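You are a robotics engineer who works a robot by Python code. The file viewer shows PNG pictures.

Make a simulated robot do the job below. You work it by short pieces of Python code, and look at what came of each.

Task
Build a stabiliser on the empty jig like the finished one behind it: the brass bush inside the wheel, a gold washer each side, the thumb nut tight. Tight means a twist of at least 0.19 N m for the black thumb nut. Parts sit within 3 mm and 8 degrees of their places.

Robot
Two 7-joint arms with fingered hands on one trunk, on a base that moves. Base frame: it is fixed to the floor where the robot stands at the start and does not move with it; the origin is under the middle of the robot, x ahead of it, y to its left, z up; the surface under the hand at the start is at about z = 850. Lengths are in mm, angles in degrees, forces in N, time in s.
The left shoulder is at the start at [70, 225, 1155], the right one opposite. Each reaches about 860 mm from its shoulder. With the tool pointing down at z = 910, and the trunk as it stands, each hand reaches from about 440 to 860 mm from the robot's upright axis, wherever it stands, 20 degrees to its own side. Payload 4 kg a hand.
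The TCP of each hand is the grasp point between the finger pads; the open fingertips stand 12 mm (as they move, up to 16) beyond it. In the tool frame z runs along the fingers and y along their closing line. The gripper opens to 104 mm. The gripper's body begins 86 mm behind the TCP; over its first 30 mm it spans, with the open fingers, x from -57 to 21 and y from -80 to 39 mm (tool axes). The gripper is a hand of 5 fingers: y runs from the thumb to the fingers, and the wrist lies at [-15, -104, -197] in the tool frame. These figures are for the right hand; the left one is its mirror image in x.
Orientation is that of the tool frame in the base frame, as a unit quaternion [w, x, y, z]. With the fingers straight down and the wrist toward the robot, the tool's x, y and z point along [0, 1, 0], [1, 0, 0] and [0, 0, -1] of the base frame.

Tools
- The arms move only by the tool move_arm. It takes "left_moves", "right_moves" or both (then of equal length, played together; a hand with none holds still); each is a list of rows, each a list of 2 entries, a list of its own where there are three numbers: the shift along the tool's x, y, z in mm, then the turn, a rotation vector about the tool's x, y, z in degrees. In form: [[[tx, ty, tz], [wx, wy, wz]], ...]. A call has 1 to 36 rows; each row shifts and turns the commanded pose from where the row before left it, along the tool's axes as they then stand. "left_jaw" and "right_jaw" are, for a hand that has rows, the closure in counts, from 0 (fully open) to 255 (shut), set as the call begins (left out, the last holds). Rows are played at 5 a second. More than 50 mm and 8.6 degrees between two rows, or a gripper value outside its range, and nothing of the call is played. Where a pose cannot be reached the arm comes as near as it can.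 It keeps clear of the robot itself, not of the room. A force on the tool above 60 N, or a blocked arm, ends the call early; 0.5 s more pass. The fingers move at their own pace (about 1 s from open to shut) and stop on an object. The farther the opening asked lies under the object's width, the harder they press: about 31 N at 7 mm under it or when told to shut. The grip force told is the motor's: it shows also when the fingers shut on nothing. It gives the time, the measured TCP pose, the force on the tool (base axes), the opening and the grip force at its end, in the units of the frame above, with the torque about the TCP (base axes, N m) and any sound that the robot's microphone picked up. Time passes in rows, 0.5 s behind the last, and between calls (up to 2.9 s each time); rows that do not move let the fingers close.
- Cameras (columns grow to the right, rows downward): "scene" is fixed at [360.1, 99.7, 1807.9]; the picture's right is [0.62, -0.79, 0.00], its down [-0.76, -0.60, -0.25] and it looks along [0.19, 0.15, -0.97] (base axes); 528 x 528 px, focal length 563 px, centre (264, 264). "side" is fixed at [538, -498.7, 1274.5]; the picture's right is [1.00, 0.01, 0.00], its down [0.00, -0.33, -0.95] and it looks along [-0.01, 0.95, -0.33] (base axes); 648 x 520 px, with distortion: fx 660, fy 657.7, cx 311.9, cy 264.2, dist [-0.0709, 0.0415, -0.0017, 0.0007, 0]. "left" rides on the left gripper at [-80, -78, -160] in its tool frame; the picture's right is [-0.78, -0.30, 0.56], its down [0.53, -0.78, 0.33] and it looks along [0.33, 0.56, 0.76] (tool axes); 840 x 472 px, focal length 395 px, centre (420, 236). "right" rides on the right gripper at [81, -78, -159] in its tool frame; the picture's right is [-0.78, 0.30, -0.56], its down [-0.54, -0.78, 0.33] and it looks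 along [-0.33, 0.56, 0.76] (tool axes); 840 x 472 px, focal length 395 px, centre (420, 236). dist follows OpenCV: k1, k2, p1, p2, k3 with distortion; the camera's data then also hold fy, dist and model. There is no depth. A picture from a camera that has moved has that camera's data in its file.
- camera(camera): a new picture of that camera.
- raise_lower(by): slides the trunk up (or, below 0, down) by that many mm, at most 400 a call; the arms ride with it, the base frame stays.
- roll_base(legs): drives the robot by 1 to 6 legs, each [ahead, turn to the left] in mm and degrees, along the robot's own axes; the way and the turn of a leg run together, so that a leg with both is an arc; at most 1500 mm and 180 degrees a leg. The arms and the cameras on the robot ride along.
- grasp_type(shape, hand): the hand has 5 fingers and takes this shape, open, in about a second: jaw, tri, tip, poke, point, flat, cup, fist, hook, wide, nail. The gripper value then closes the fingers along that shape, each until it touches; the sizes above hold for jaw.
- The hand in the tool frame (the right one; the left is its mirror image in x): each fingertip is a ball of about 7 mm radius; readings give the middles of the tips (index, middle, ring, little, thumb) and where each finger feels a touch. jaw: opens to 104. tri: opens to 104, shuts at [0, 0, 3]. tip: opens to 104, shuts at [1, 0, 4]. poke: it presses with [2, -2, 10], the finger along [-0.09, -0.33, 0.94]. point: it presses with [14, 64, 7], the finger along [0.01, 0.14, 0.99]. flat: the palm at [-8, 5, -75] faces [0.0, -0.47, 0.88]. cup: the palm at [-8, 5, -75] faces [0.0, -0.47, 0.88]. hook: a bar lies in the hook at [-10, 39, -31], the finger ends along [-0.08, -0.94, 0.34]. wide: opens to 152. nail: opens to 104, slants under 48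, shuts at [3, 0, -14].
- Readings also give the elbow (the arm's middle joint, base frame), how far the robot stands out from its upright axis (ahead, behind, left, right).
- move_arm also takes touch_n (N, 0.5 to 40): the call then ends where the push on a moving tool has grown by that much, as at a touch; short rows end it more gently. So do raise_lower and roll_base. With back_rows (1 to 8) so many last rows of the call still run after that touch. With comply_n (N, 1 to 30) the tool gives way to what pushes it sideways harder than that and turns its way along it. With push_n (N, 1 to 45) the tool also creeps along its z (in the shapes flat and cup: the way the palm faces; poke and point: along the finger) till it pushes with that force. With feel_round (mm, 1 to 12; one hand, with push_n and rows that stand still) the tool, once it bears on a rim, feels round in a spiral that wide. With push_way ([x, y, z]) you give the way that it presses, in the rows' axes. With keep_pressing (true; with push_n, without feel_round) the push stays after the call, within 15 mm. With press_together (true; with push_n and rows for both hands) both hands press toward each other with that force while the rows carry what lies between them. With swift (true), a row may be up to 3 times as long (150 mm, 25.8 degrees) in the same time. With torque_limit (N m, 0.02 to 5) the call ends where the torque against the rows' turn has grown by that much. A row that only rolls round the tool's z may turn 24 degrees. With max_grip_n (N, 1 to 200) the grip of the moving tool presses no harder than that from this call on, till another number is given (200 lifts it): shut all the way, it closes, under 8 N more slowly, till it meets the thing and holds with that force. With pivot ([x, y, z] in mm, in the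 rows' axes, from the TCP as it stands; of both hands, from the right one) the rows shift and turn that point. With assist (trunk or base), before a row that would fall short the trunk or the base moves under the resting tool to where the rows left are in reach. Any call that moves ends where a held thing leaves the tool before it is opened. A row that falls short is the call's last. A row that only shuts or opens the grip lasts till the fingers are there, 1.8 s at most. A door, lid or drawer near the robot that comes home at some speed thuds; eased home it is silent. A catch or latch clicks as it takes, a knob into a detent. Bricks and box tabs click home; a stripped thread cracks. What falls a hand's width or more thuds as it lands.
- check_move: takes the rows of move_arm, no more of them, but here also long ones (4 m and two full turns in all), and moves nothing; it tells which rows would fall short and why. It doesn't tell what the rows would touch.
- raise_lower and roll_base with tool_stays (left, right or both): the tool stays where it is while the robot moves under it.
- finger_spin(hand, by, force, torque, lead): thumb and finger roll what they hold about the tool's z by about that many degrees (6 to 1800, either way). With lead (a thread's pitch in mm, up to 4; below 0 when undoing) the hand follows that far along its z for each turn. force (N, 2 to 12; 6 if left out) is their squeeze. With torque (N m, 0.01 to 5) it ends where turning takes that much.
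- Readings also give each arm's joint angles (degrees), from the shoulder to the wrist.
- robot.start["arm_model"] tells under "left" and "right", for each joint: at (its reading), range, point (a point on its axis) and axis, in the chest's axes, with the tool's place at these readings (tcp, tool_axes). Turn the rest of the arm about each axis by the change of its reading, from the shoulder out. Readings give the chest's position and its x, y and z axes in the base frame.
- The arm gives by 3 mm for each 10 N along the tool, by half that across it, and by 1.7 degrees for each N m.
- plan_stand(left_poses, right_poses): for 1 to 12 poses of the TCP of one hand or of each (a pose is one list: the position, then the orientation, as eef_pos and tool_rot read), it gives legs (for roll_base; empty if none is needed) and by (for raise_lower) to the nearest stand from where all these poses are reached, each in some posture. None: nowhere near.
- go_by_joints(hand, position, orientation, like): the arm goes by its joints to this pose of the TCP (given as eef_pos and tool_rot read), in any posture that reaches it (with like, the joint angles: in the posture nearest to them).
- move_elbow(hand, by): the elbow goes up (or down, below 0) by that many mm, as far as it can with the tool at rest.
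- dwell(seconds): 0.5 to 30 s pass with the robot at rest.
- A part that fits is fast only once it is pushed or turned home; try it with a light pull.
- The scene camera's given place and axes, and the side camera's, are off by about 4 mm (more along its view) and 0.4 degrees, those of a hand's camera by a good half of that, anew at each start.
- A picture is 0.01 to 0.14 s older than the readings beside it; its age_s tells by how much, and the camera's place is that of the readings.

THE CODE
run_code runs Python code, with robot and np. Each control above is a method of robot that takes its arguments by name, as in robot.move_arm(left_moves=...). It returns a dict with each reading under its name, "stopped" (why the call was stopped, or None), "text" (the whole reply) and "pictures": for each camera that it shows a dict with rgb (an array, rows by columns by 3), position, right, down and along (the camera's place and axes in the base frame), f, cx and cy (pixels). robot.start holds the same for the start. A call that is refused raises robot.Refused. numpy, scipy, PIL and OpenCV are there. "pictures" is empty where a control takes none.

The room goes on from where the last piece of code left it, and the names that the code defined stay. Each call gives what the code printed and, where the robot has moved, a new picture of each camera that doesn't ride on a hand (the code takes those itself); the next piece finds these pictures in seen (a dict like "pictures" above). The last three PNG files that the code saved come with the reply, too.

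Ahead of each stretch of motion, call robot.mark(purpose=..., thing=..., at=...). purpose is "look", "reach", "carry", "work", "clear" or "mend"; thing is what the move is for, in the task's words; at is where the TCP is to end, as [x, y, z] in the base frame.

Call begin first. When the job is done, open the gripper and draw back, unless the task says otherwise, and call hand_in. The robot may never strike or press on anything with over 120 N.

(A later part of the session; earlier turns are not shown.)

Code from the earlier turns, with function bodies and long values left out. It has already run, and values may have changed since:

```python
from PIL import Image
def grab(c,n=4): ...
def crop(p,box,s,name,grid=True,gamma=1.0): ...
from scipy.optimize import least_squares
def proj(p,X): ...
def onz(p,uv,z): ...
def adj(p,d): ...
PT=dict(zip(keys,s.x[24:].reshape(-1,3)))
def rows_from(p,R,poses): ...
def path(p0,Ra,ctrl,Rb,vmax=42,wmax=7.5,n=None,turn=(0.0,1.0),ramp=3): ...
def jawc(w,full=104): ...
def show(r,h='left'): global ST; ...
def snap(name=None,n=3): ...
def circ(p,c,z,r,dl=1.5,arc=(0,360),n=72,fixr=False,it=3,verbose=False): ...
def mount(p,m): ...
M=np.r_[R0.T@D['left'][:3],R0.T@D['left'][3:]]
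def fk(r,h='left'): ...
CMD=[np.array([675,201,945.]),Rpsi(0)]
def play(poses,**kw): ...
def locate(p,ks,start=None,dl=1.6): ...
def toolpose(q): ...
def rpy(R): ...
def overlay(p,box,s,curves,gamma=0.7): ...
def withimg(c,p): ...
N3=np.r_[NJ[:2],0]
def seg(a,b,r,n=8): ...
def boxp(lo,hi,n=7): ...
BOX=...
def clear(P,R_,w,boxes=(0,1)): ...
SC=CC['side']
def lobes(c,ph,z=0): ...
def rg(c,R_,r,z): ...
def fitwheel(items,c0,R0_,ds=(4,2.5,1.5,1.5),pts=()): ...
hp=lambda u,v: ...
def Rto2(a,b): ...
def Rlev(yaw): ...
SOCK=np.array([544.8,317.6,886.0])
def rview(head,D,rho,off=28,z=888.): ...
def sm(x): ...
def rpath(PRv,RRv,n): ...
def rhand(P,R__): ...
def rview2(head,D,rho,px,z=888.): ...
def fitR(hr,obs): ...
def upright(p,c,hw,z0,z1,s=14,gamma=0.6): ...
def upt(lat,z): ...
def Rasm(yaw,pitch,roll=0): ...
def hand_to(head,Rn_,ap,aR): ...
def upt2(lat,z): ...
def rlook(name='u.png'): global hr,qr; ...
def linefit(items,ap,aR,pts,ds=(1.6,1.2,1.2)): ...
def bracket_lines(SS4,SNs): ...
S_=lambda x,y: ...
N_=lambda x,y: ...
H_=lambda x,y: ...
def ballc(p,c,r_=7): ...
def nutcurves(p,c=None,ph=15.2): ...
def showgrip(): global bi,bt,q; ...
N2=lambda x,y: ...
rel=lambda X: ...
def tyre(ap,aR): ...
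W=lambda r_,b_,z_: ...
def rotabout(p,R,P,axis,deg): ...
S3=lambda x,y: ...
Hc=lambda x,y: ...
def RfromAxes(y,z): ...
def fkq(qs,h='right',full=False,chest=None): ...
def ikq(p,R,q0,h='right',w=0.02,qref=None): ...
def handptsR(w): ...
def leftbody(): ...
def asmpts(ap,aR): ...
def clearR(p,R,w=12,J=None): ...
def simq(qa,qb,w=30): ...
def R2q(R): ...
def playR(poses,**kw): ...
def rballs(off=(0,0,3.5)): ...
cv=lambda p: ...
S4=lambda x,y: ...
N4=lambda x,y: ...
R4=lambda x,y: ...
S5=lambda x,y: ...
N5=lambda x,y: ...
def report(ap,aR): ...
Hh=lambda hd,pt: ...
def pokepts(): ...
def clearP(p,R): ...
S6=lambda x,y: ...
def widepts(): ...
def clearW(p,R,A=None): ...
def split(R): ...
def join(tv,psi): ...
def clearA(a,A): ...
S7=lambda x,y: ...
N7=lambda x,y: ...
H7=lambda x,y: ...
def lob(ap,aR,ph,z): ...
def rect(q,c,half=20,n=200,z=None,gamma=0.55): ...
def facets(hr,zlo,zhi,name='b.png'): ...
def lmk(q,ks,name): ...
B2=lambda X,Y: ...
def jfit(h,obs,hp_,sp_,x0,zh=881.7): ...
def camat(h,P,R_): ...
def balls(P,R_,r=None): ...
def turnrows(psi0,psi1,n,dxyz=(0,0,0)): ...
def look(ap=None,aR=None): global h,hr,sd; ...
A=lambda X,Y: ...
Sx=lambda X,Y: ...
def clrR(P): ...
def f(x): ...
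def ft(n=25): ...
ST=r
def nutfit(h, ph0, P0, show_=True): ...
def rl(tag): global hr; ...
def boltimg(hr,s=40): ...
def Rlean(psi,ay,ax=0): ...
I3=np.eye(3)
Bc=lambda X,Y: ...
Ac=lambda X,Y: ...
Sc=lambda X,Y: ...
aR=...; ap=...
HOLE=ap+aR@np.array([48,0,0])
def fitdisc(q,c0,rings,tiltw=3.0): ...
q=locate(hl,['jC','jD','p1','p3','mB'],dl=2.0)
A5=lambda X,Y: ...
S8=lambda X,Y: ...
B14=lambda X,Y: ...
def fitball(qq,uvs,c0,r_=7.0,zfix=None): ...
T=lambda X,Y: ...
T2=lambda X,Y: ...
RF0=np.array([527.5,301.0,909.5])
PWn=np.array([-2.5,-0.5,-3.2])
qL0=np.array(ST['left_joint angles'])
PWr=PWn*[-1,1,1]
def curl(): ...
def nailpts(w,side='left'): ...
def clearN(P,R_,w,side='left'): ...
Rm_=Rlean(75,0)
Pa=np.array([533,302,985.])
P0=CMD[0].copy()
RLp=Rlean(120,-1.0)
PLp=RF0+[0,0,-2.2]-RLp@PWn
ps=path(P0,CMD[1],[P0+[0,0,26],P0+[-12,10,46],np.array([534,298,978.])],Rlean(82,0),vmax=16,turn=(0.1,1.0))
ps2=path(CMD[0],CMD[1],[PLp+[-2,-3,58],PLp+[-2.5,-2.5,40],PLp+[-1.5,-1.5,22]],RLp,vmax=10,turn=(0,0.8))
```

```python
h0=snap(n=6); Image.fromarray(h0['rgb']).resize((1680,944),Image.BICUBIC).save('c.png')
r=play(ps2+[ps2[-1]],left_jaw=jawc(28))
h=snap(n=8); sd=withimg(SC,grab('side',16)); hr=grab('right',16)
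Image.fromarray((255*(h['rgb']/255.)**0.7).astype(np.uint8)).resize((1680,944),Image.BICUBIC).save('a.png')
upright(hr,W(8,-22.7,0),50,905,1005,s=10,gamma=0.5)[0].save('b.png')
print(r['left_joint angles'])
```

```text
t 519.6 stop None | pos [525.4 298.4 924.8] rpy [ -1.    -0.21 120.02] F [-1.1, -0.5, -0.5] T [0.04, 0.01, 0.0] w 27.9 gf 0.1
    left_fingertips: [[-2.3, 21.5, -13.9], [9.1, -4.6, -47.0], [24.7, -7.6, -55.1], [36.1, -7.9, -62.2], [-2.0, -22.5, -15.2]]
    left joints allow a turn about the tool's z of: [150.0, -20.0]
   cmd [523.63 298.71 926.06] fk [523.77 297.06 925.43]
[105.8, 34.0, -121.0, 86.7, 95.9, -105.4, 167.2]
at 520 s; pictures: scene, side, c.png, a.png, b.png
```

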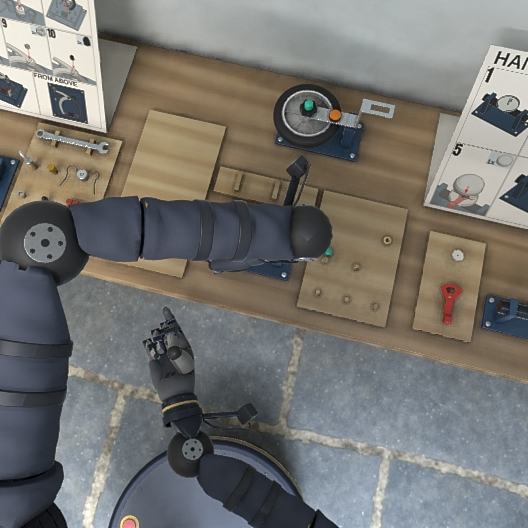

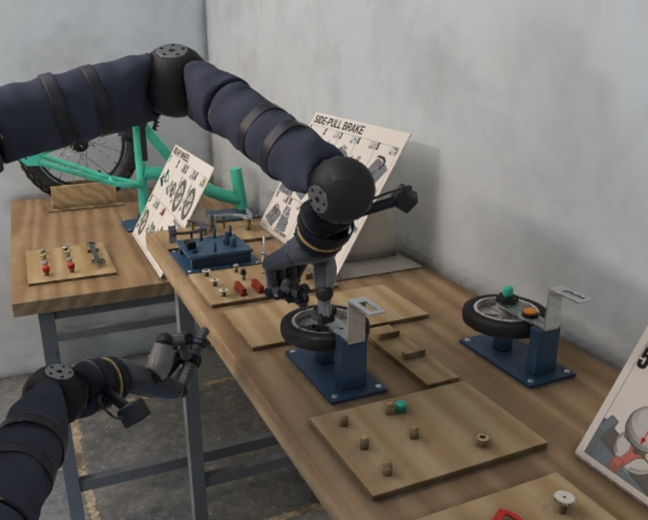

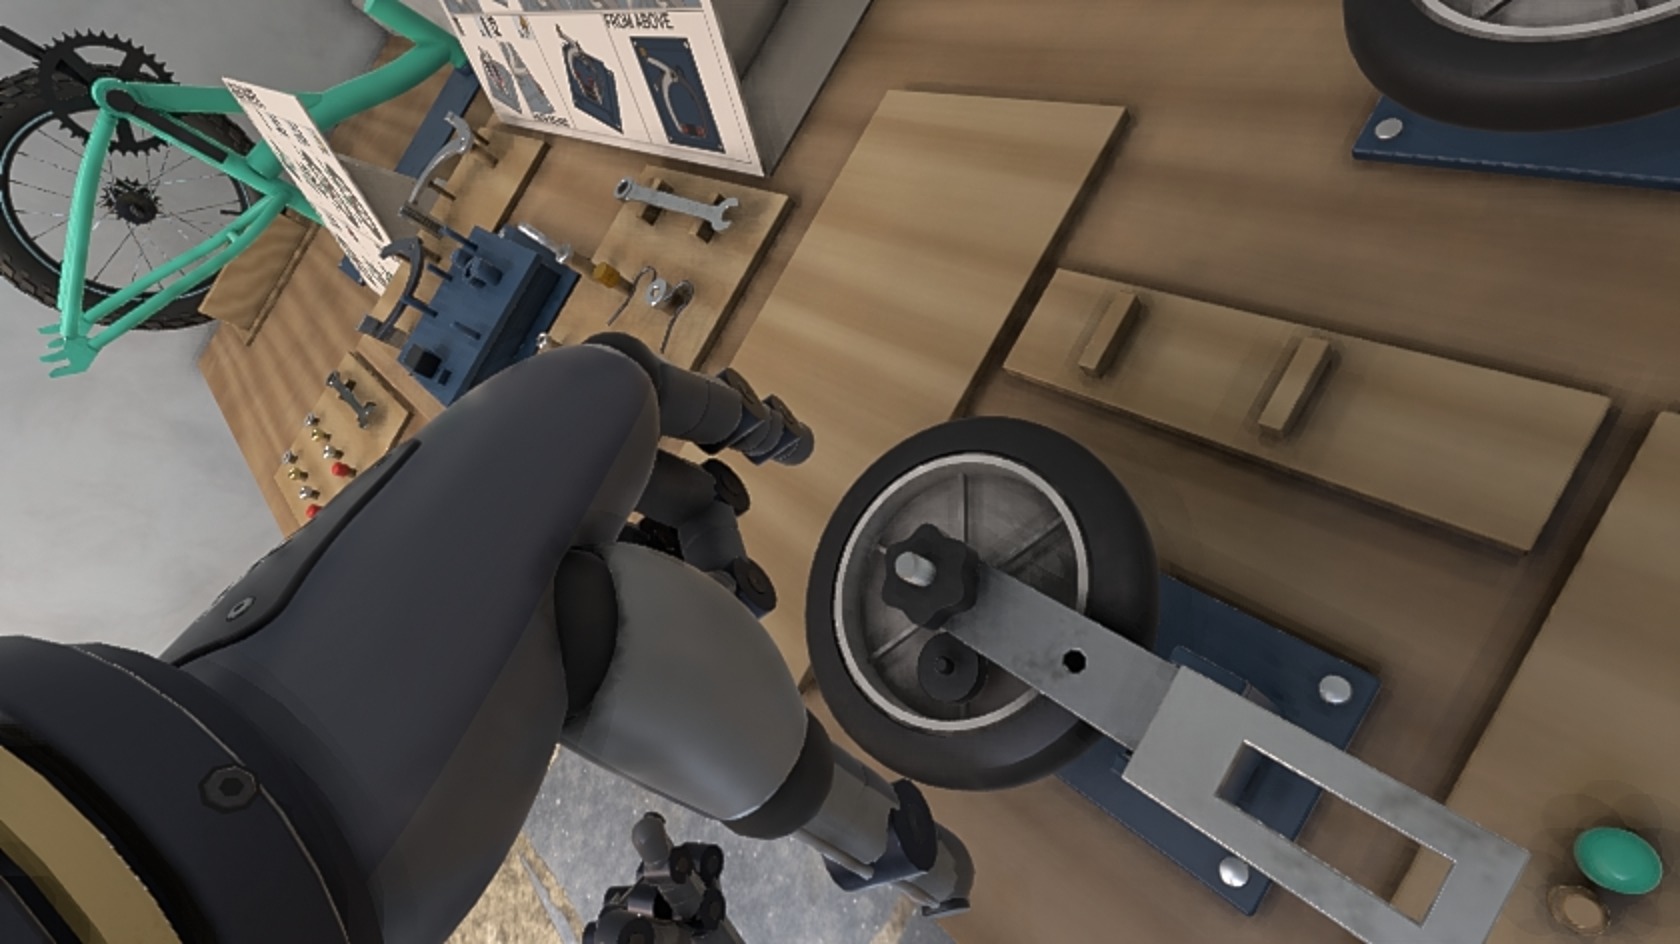

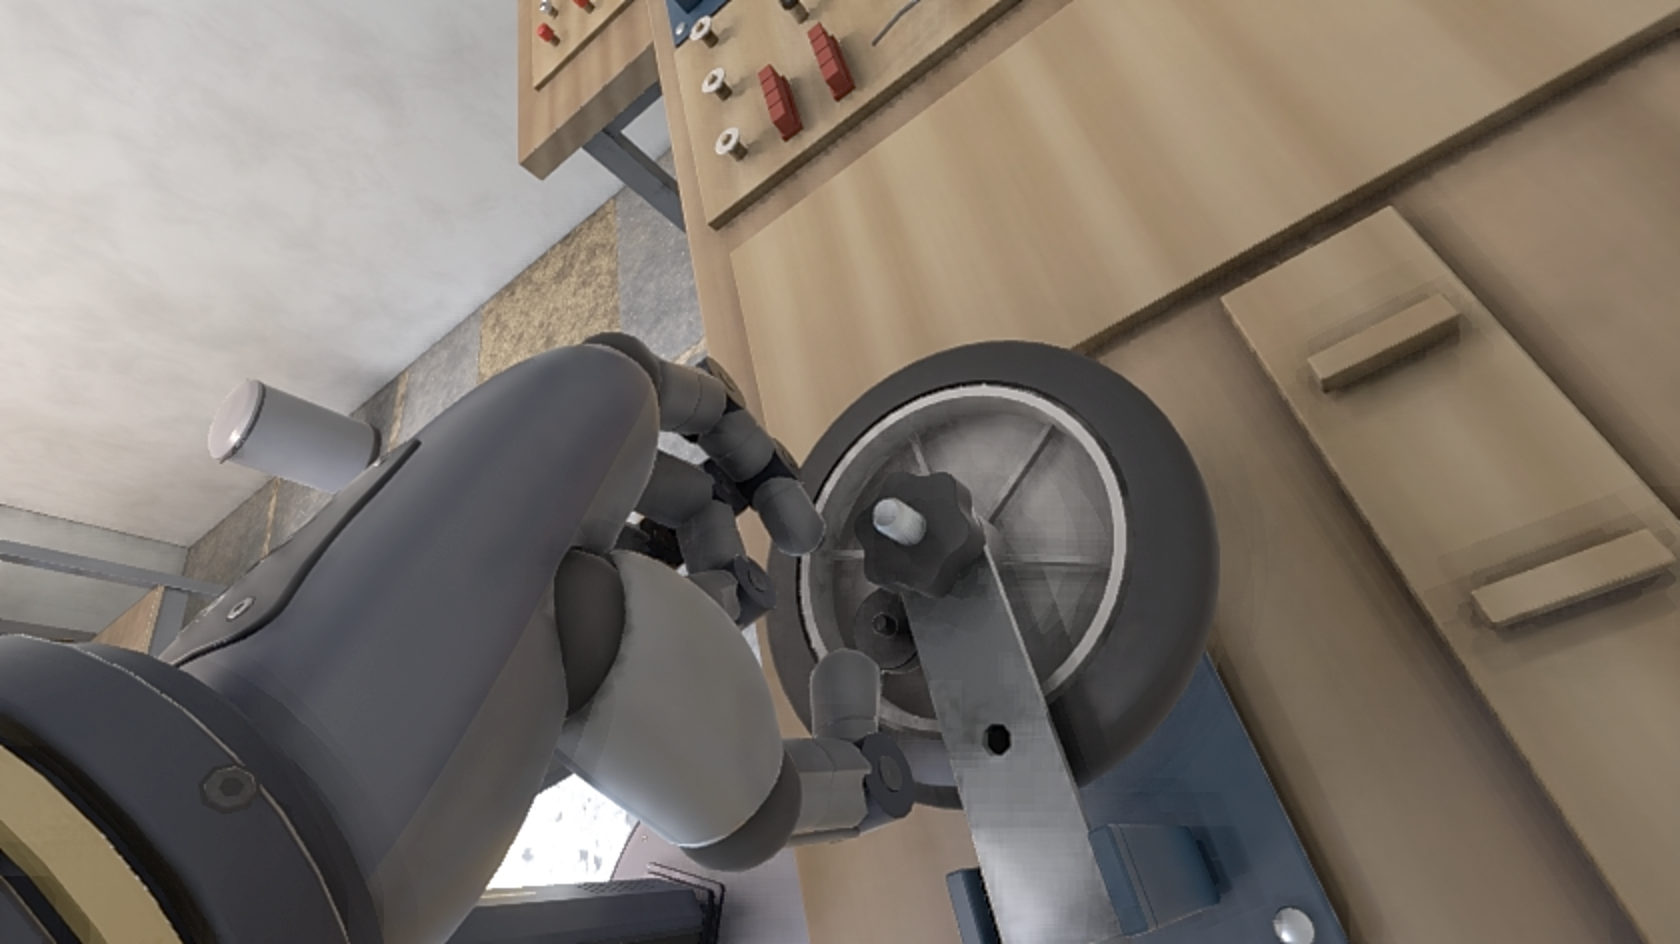

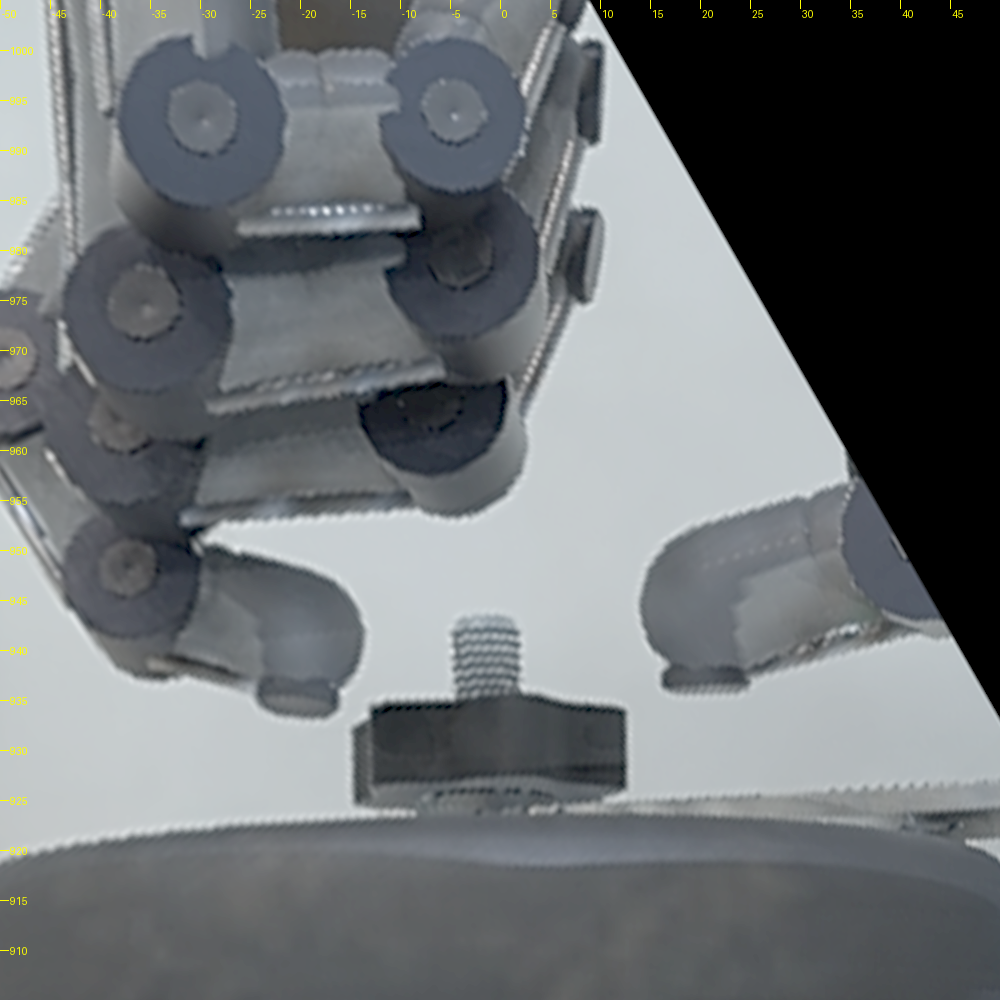

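```python
crop(h,(395,215,540,400),6,'a.png',gamma=0.5)
crop(h0,(410,220,570,375),6,'b.png',gamma=0.5)
qa=locate(h0,['jC','jD','mB'],dl=2.5); print(toolpose(qa)[0],rpy(toolpose(qa)[1]))
c,rr,e=circ(qa,HOLE,920.9,3.2,1.5); print('hole',c,rr,e,rel(c))
c,rr,e=circ(qa,RF0,909.5,10.6,1.2); print('disc',c,rr,e,rel(c))
c,rr,e=circ(qa,SOCK,912.4,44.5,1.2); print('rim',c,rr,e,rel(c))
c,rr,e=circ(qa,SOCK,942.6,3.3,1.0); print('bolt',c,rr,e,rel(c))
qb=mount(h,M)
for nm,c0,z_,r_ in (('hole',HOLE,920.9,3.2),('jC',PT['jC'],854.4,4.03),('rim',SOCK,912.4,44.5)):
    c,rr,e=circ(qb,c0,z_,r_,2.2); print(nm,c-np.r_[c0[:2],z_],rr,e)
print(toolpose(qb)[0])
```

```text
jC [1.   0.63] 0.07;   jD [0.83 0.51] 0.12;   mB [1.96 1.6 ] 0.07;
  d [-0.84 -0.32 -1.47 -0.03  0.04 -0.01] res 0.13112358761560472 tcp [495.47 236.63 976.37] cmd [523.63 298.71 926.06]
[534.71 298.13 977.38] [-0.16  0.13 82.  ]
hole [565.64 273.61 920.9 ] 3.1143516497846933 0.05528037597087554 [ 48.67   0.64 920.9 ]
disc [526.88 301.05 909.5 ] 10.608225834302326 0.05174674441560089 [  7.6  -23.18 909.5 ]
rim [544.91 318.73 912.4 ] 44.418243960922474 0.05315547247409449 [ -0.99   0.57 912.4 ]
bolt [545.5  316.69 942.6 ] 4.0282165030513735 0.05398643233264301 [  1.12   0.26 942.6 ]
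hole [ 1.54 -1.52  0.  ] 3.1792462550004346 0.08085278208072393
jC [ 0.09 -0.91  0.  ] 3.8732615163797046 0.07177454826689927
rim [-0.43  0.13  0.  ] 44.548356919185935 0.07538930137345874
[524.76 296.57 926.31]
at 520 s; pictures: a.png, b.png
```

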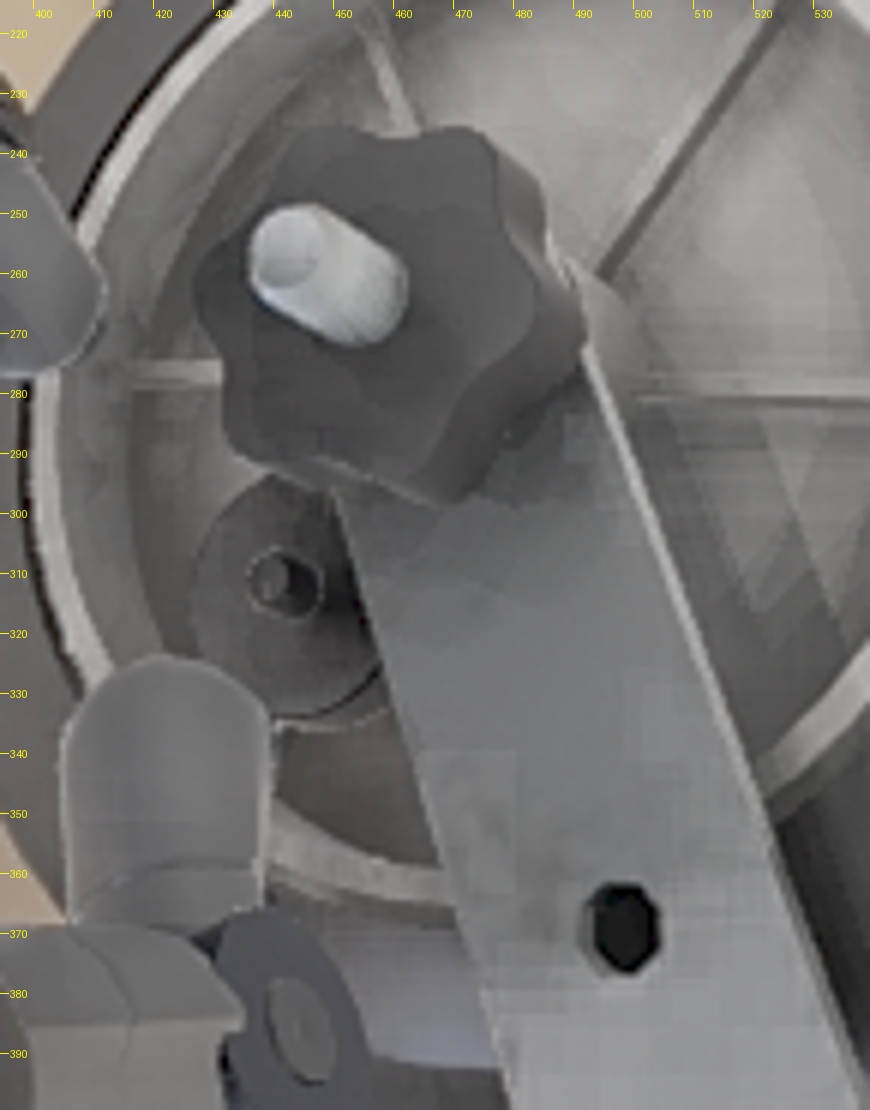

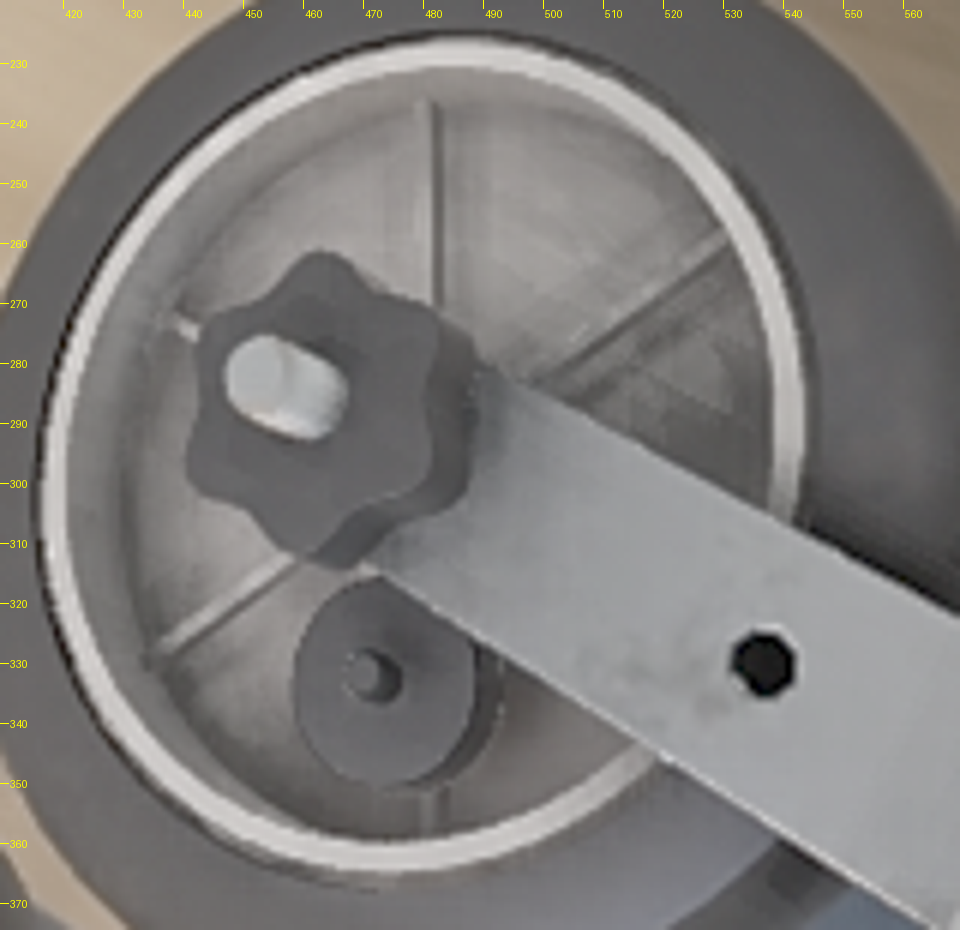

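```python
A6=lambda X,Y: np.array([395+X/6-.5,215+Y/6-.5])
HOLE2=np.array([565.64,273.61,920.9]); RF1=np.array([526.88,301.05,909.5]); RIM=np.array([544.91,318.73,912.4])
def fitrings(h_,items,sp=2.0,sr=0.1,mt=M,q0=None):
    q0=q0 or mount(h_,mt); qq=q0
    for it_ in range(2):
        obs=[]
        for c0,r_,dl in items:
            c,rr,e=circ(qq,c0,c0[2],r_,dl if it_==0 else 1.0,fixr=True); obs.append((c0,proj(qq,c)))
        f=lambda x: np.r_[x[:3]/sp,x[3:]/sr,np.concatenate([(proj(adj(q0,x),X)-uv)/0.4 for X,uv in obs])]
        s=least_squares(f,np.zeros(6),loss='soft_l1'); qq=adj(q0,s.x)
    print('d',s.x,'res',np.round(s.fun[6:]*.4,1)); return qq
qb=fitrings(h,[(HOLE2,3.15,2.2),(PT['jC'],4.03,2),(RIM,44.45,1.5)])
tp,tR=toolpose(qb); print(tp,rpy(tR))
topc=[A6(*p_) for p_ in [(262,482),(222,520),(198,570),(195,620),(250,700),(300,716),(345,700),(378,665)]]
rc,rR=fitdisc(qb,RF1,[(10.6,0,topc)],tiltw=0.5); print('disc',rc,rel(rc))
pts=fitball(qb,[A6(*p_) for p_ in [(65,720),(90,680),(130,660),(170,655),(220,668),(255,695),(270,730)]],tp+tR@[-2,-21.5,-10.5])[0]; print('thumb',tR.T@(pts[:3]-tp),pts[3])
crop(h,(370,225,420,290),14,'b.png',gamma=0.5)
overlay(qb,(395,215,540,400),6,[(rg(rc,I3,10.6,0),'cyan'),(rg(rc,I3,2.6,0),'red'),(rg(rc,I3,2.6,3.5),'yellow'),(rg(HOLE2,I3,3.2,0),'red'),(rg(RIM,I3,41.5,0),'lime'),(ballc(qb,tp+tR@[-2.2,21,-10.3]),'yellow')],gamma=0.5).save('a.png')
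```

```text
d [-0.03  0.95 -0.43  0.01 -0.   -0.04] res [-0.3  0.2 -0.  -0.1  0.6 -0.2]
[524.76 297.63 925.88] [ -1.08  -0.13 120.09]
[529.23 298.64 909.45   0.01  -0.09] [-0.1  0.  -0.2  0.1 -0.6  0.3  0.2 -2.9  1.   0.6 -1.7]
disc [529.23 298.64 909.45] [ 10.76 -22.05 909.45]
thumb [ -1.33 -20.34 -10.51] 8.09621683172384
at 520 s; pictures: b.png, a.png
```

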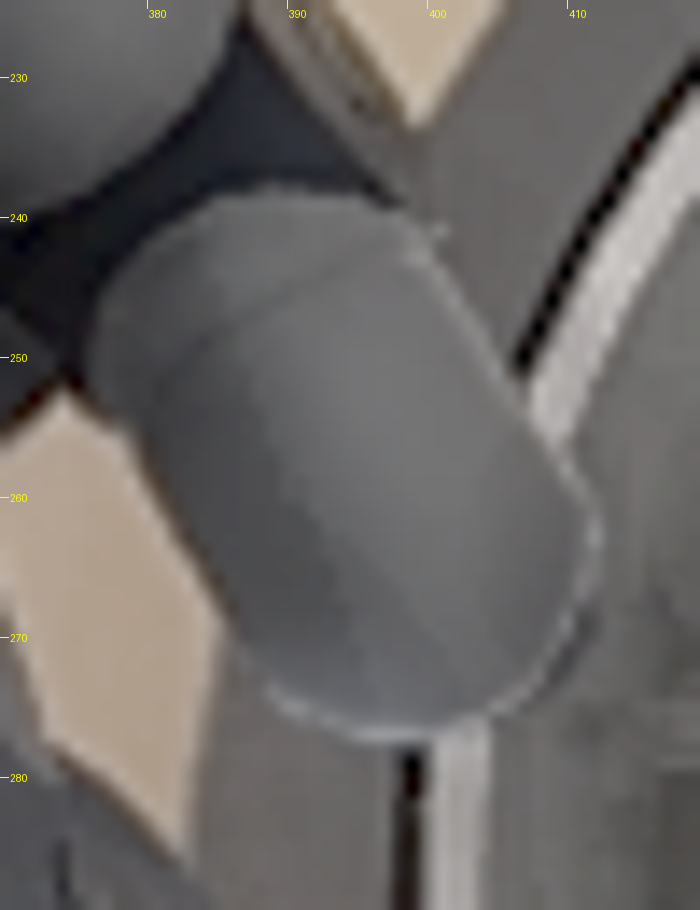

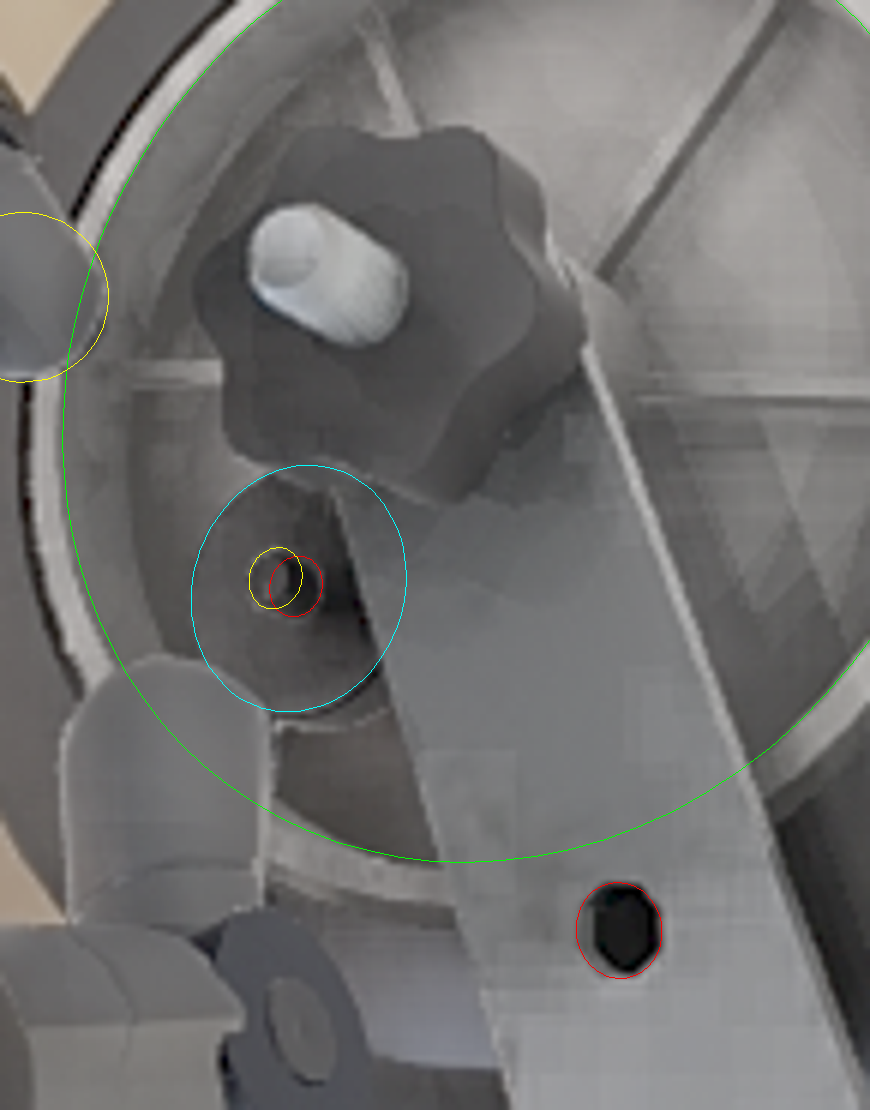

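```python
B6=lambda X,Y: np.array([410+X/6-.5,220+Y/6-.5])
def ang(qq,uvs,z_=905.6):
    return [round(float(np.degrees(np.arctan2(*(rel(onz(qq,uv,z_))[:2]-rel(RIM)[:2])[::-1]))),1) for uv in uvs]
print('first',ang(q,[B14(60,940)]))
print('qa',ang(qa,[B6(165,647),B6(182,327),B6(426,105),B6(728,238),B6(428,820)]))
print('qb',ang(qb,[A6(135,372),A6(368,25),A6(775,5),A6(868,400)]))
h2=snap(n=8); q2=withimg(qb,h2)
print(h2['tcp'],h['tcp'])
crop(h2,(395,215,540,400),6,'a.png',gamma=0.5)
```

```text
first [-118.9]
qa [-115.1, -176.9, 121.6, 61.9, -55.7]
qb [-115.4, -177.1, 121.1, 60.7]
[525.4 298.4 924.8] [525.4 298.4 924.8]
at 520 s; pictures: a.png
```

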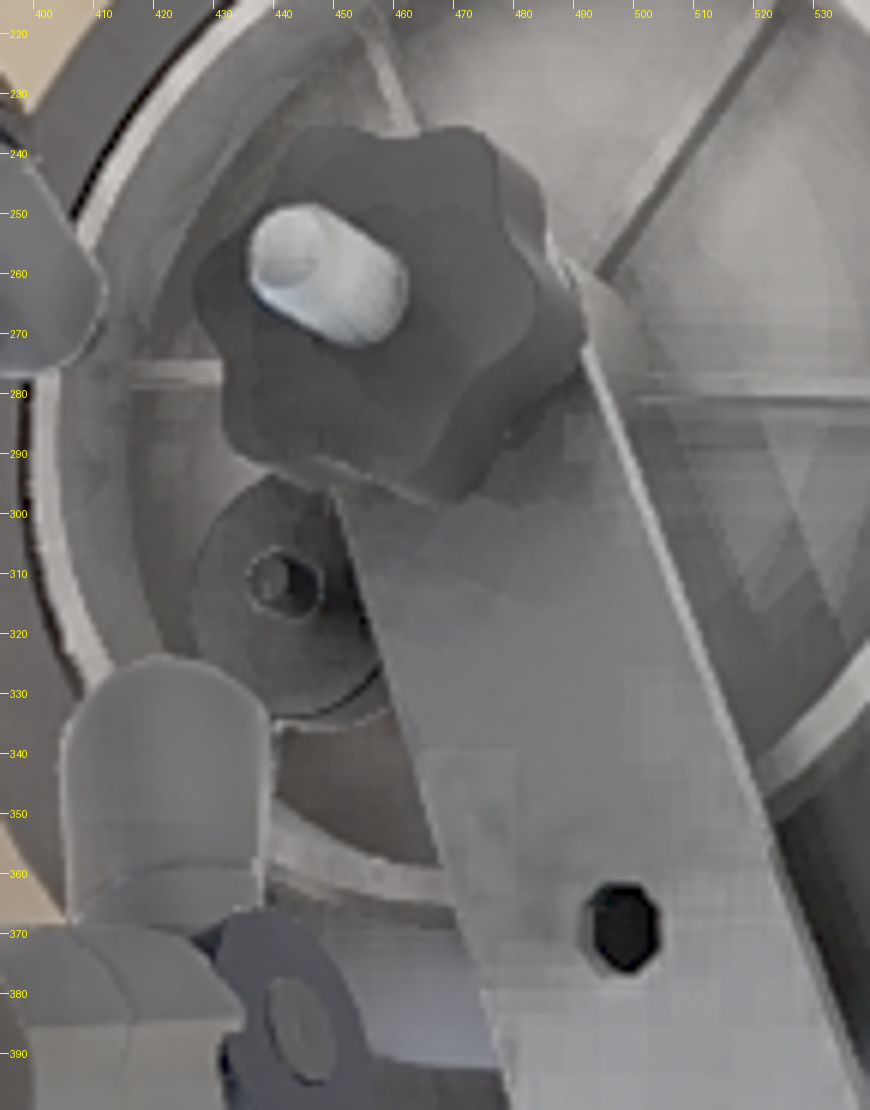

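```python
CMD[0]=tp.copy()
PPn=np.array([-1.8,-0.3,-2.9])
RLp=Rlean(110,0,6); pinb=np.array([529.25,298.65,909.5])
PLp=pinb+[0,0,0.9]-RLp@PPn; print(PLp)
out=-N3
ps=path(CMD[0],CMD[1],[PLp+3.0*out+[0,0,15],PLp+3.0*out+[0,0,7],PLp+0.6*out+[0,0,3.0]],RLp,vmax=5,turn=(0,0.6))
print(len(ps),[np.round(rel(p_+R_n@PPn),1) for p_,R_n in ps])
robot.mark(purpose='mend',thing='orange reflector',at=[float(v) for v in PLp])
r=play(ps+[ps[-1]],left_jaw=jawc(13),touch_n=1.5)
h=snap(n=8); sd=withimg(SC,grab('side',16)); hr=grab('right',16)
crop(h,(370,230,520,400),6,'a.png',gamma=0.5)
upright(hr,W(8,-22.7,0),50,905,985,s=10,gamma=0.5)[0].save('b.png')
crop(sd,(285,290,355,345),14,'c.png',gamma=0.5)
```

```text
[527.56 298.03 907.48]
6 [array([ 10.1, -24.8, 927.8]), array([ 10.4, -24.9, 925.2]), array([ 10.7, -24.7, 921. ]), array([ 10.7, -23.9, 916.8]), array([ 10.8, -23.1, 914.3]), array([ 10.8, -22.6, 913.4])]
t 521.5 stop None | pos [526.5 297.  910.4] rpy [  0.     5.94 110.08] F [-0.6, -0.4, 0.2] T [0.01, -0.03, -0.01] w 13.2 gf 0.0
    left_fingertips: [[-2.9, 13.7, -12.9], [9.1, -4.6, -47.0], [24.7, -7.6, -55.1], [36.1, -7.9, -62.2], [-2.9, -13.3, -15.1]]
    left joints allow a turn about the tool's z of: [130.0, -20.0]
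   cmd [527.01 297.78 910.48] fk [525.5  297.08 909.82]
at 522 s; pictures: scene, side, a.png, b.png, c.png
```

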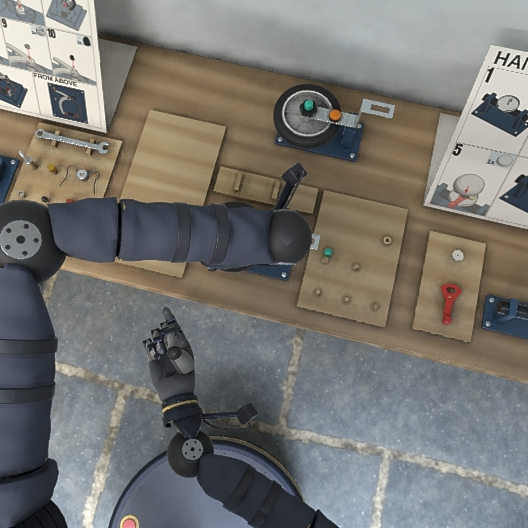

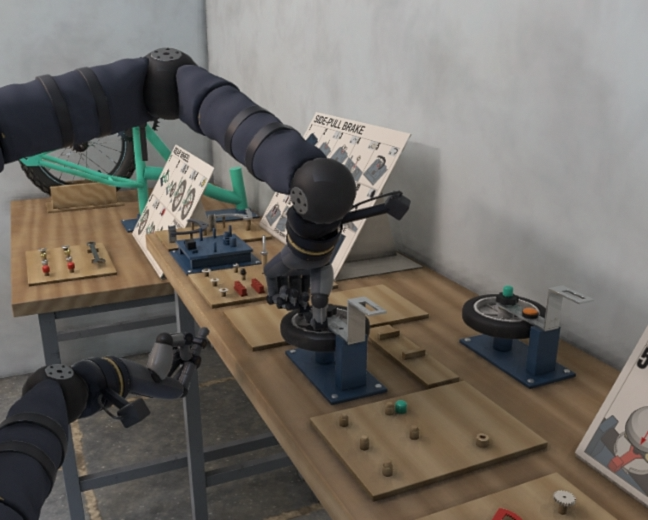

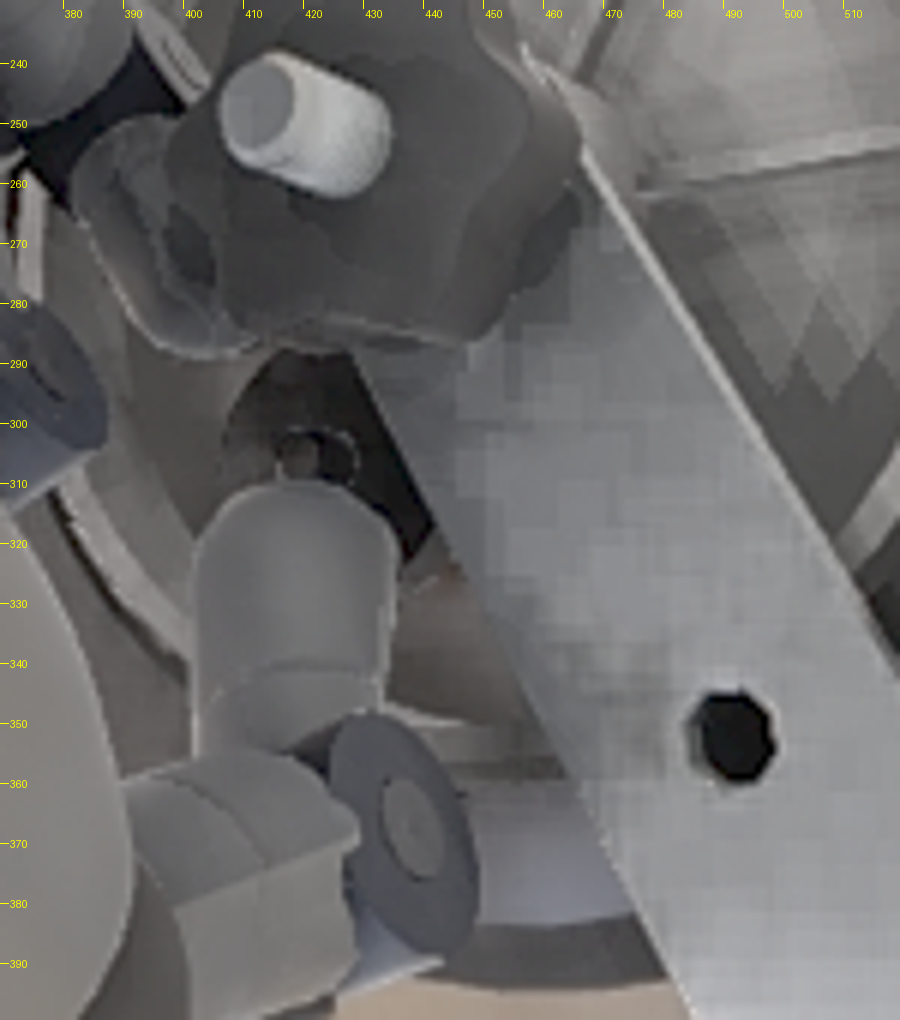

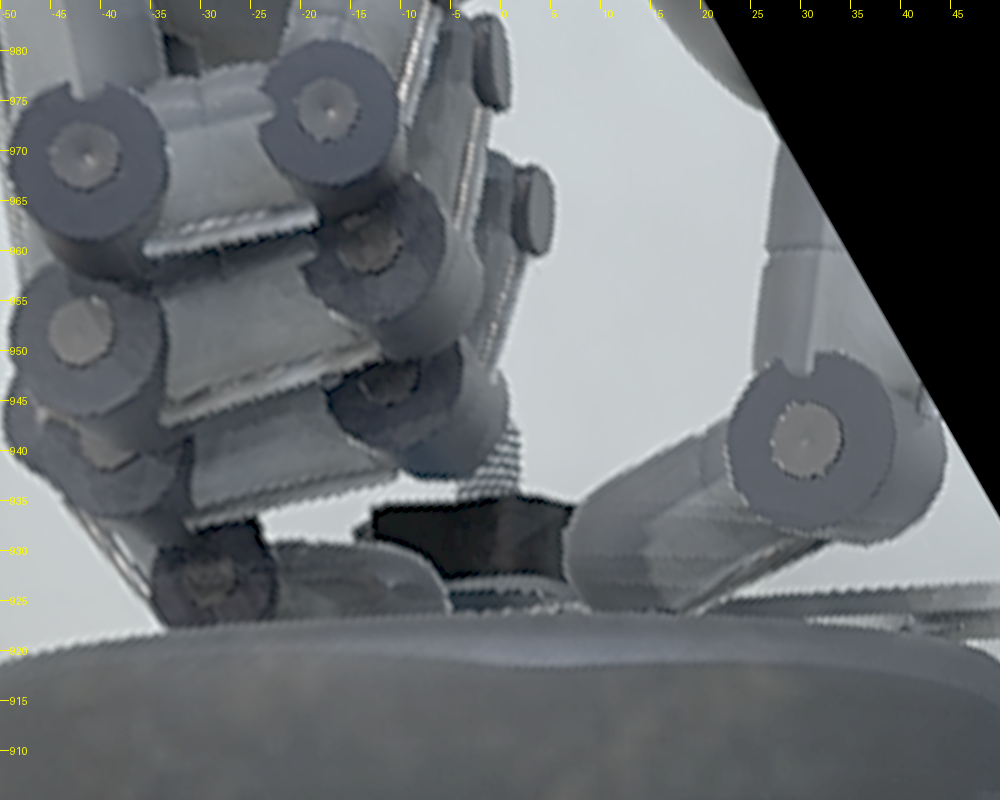

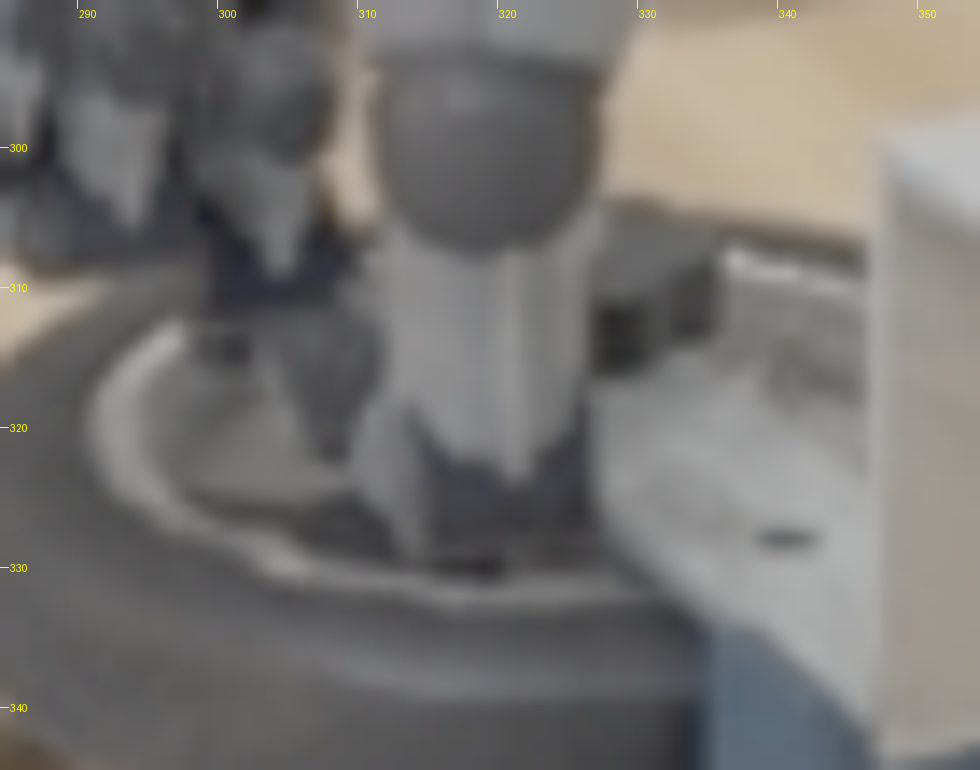

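```python
qb=fitrings(h,[(HOLE2,3.15,2.2),(RIM,44.45,1.5)],sp=1.0,sr=0.07)
tp,tR=toolpose(qb); print(tp,rpy(tR),CMD[0])
crop(h,(395,275,450,335),16,'b.png',gamma=0.33)
c,rr,e=circ(qb,SOCK+[0.7,-0.9,0],942.6,3.2,1.0); print('bolt',c,rr,e)
overlay(qb,(395,275,450,335),16,[(rg(pinb,I3,10.6,0),'cyan'),(rg(pinb,I3,2.6,0),'red'),(rg(pinb,I3,2.6,3.5),'yellow'),(ballc(qb,tp+tR@[-2.8,13.6,-9.3]),'lime'),(ballc(qb,tp+tR@[-2.2,-13.6,-11.0],8),'lime')],gamma=0.33).save('a.png')
```

```text
d [ 0.93 -0.54  0.04 -0.01 -0.01 -0.01] res [-0.1  0.2  0.2 -0.2]
[527.17 298.29 910.9 ] [ -0.06   6.07 110.  ] [527.01 297.78 910.48]
bolt [545.4  316.85 942.6 ] 3.567723444728574 0.050716192532813106
at 522 s; pictures: b.png, a.png
```

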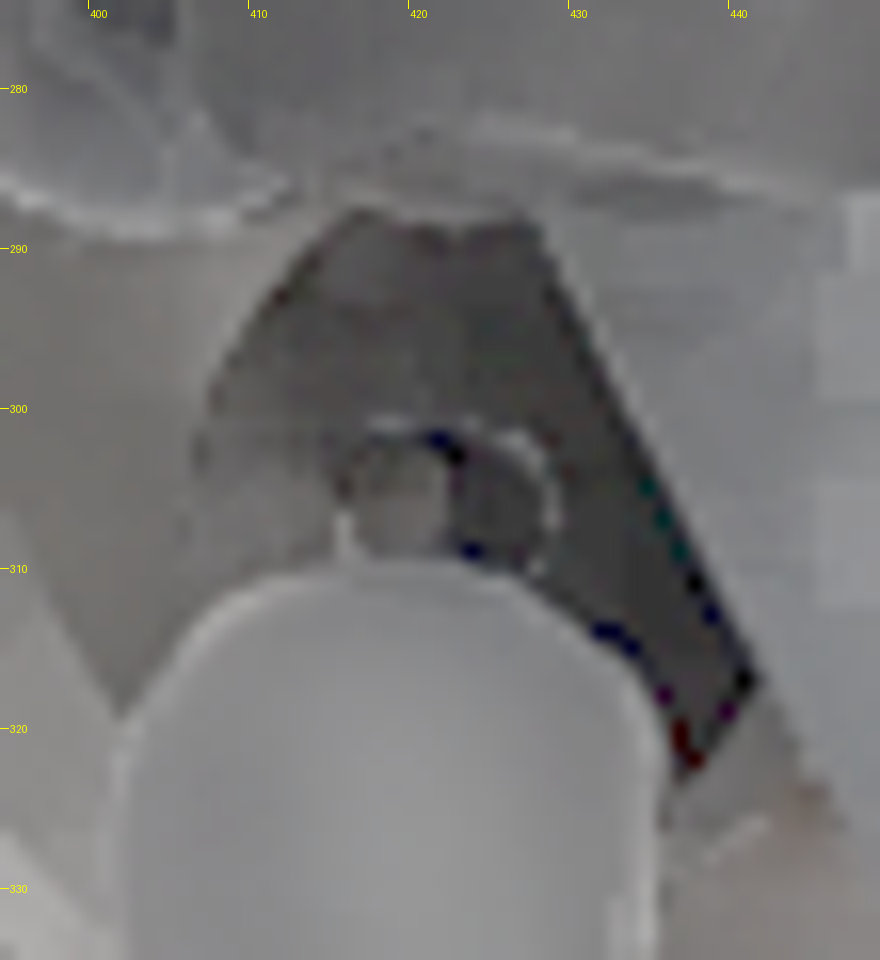

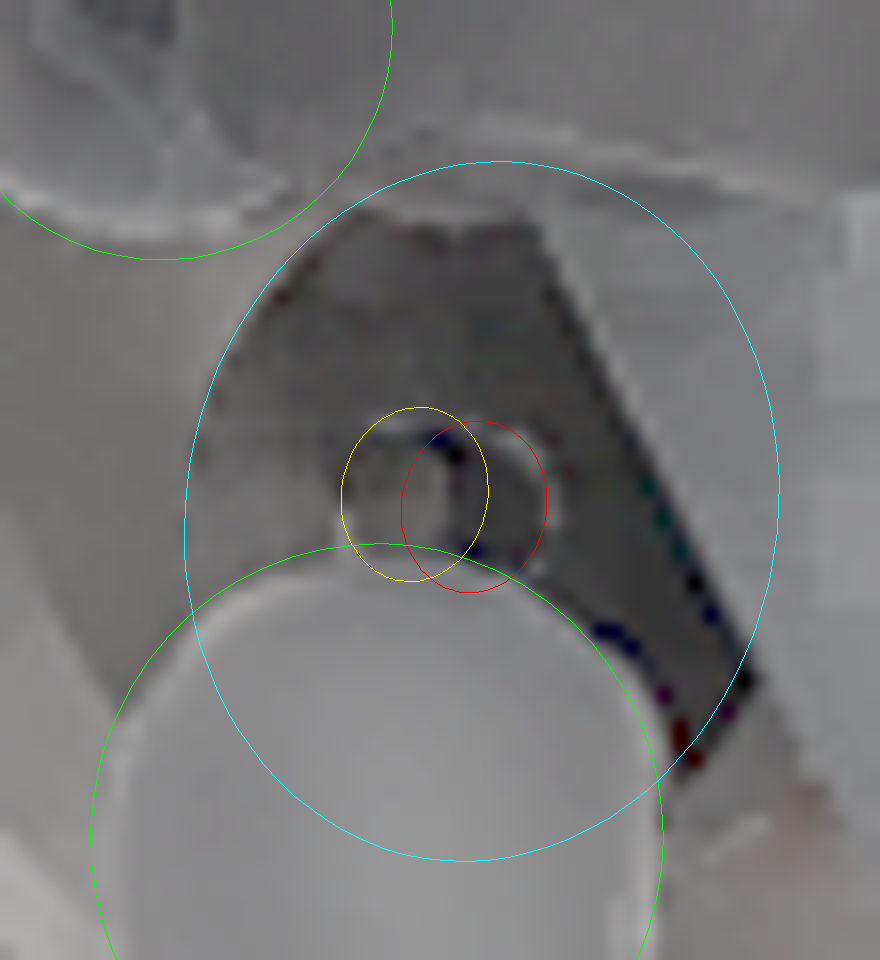

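```python
CMD[0]=np.array([527.0,298.05,910.65])
RLp=Rlean(110,0,-0.5); PPn=np.array([-2.4,0.0,-2.4])
PLp=pinb+[0,0,-0.1]-RLp@PPn; print(PLp)
f0=fk(ST)[0].copy(); c0=CMD[0].copy()
Rh=Rlean(110,0,2.5)
ps=[(PLp+[0,0,2.8],Rh),(PLp+[0,0,1.8],RLp),(PLp+[0,0,0.9],RLp),(PLp+[0,0,0.3],RLp),(PLp,RLp),(PLp,RLp),(PLp,RLp),(PLp,RLp)]
r=play(ps,touch_n=1.3); print(fk(r)[0]-f0,CMD[0]-c0)
h=snap(n=8); hr=grab('right',16)
crop(h,(385,270,455,345),14,'a.png',gamma=0.33)
upright(hr,W(8,-22.7,0),50,905,985,s=10,gamma=0.5)[0].save('b.png')
```

```text
[526.99 297.85 907.  ]
t 523.3 stop None | pos [526.3 297.6 906.7] rpy [  0.03  -0.47 110.04] F [-0.3, 0.3, 0.4] T [-0.02, -0.03, 0.0] w 13.0 gf 0.1
    left_mean force: [-0.25, -0.24, 0.79]
    left_fingertips: [[-2.9, 13.7, -12.9], [9.1, -4.6, -47.0], [24.7, -7.6, -55.1], [36.1, -7.9, -62.2], [-2.9, -13.3, -15.1]]
    left_touch: [-, -, -, -, [-0.8, -22.1, -8.0]]
    left joints allow a turn about the tool's z of: [130.0, -20.0]
   cmd [526.99 297.85 907.  ] fk [525.84 297.24 906.65]
[ 0.34  0.17 -3.18] [-0.01 -0.2  -3.65]
at 523 s; pictures: scene, side, a.png, b.png
```

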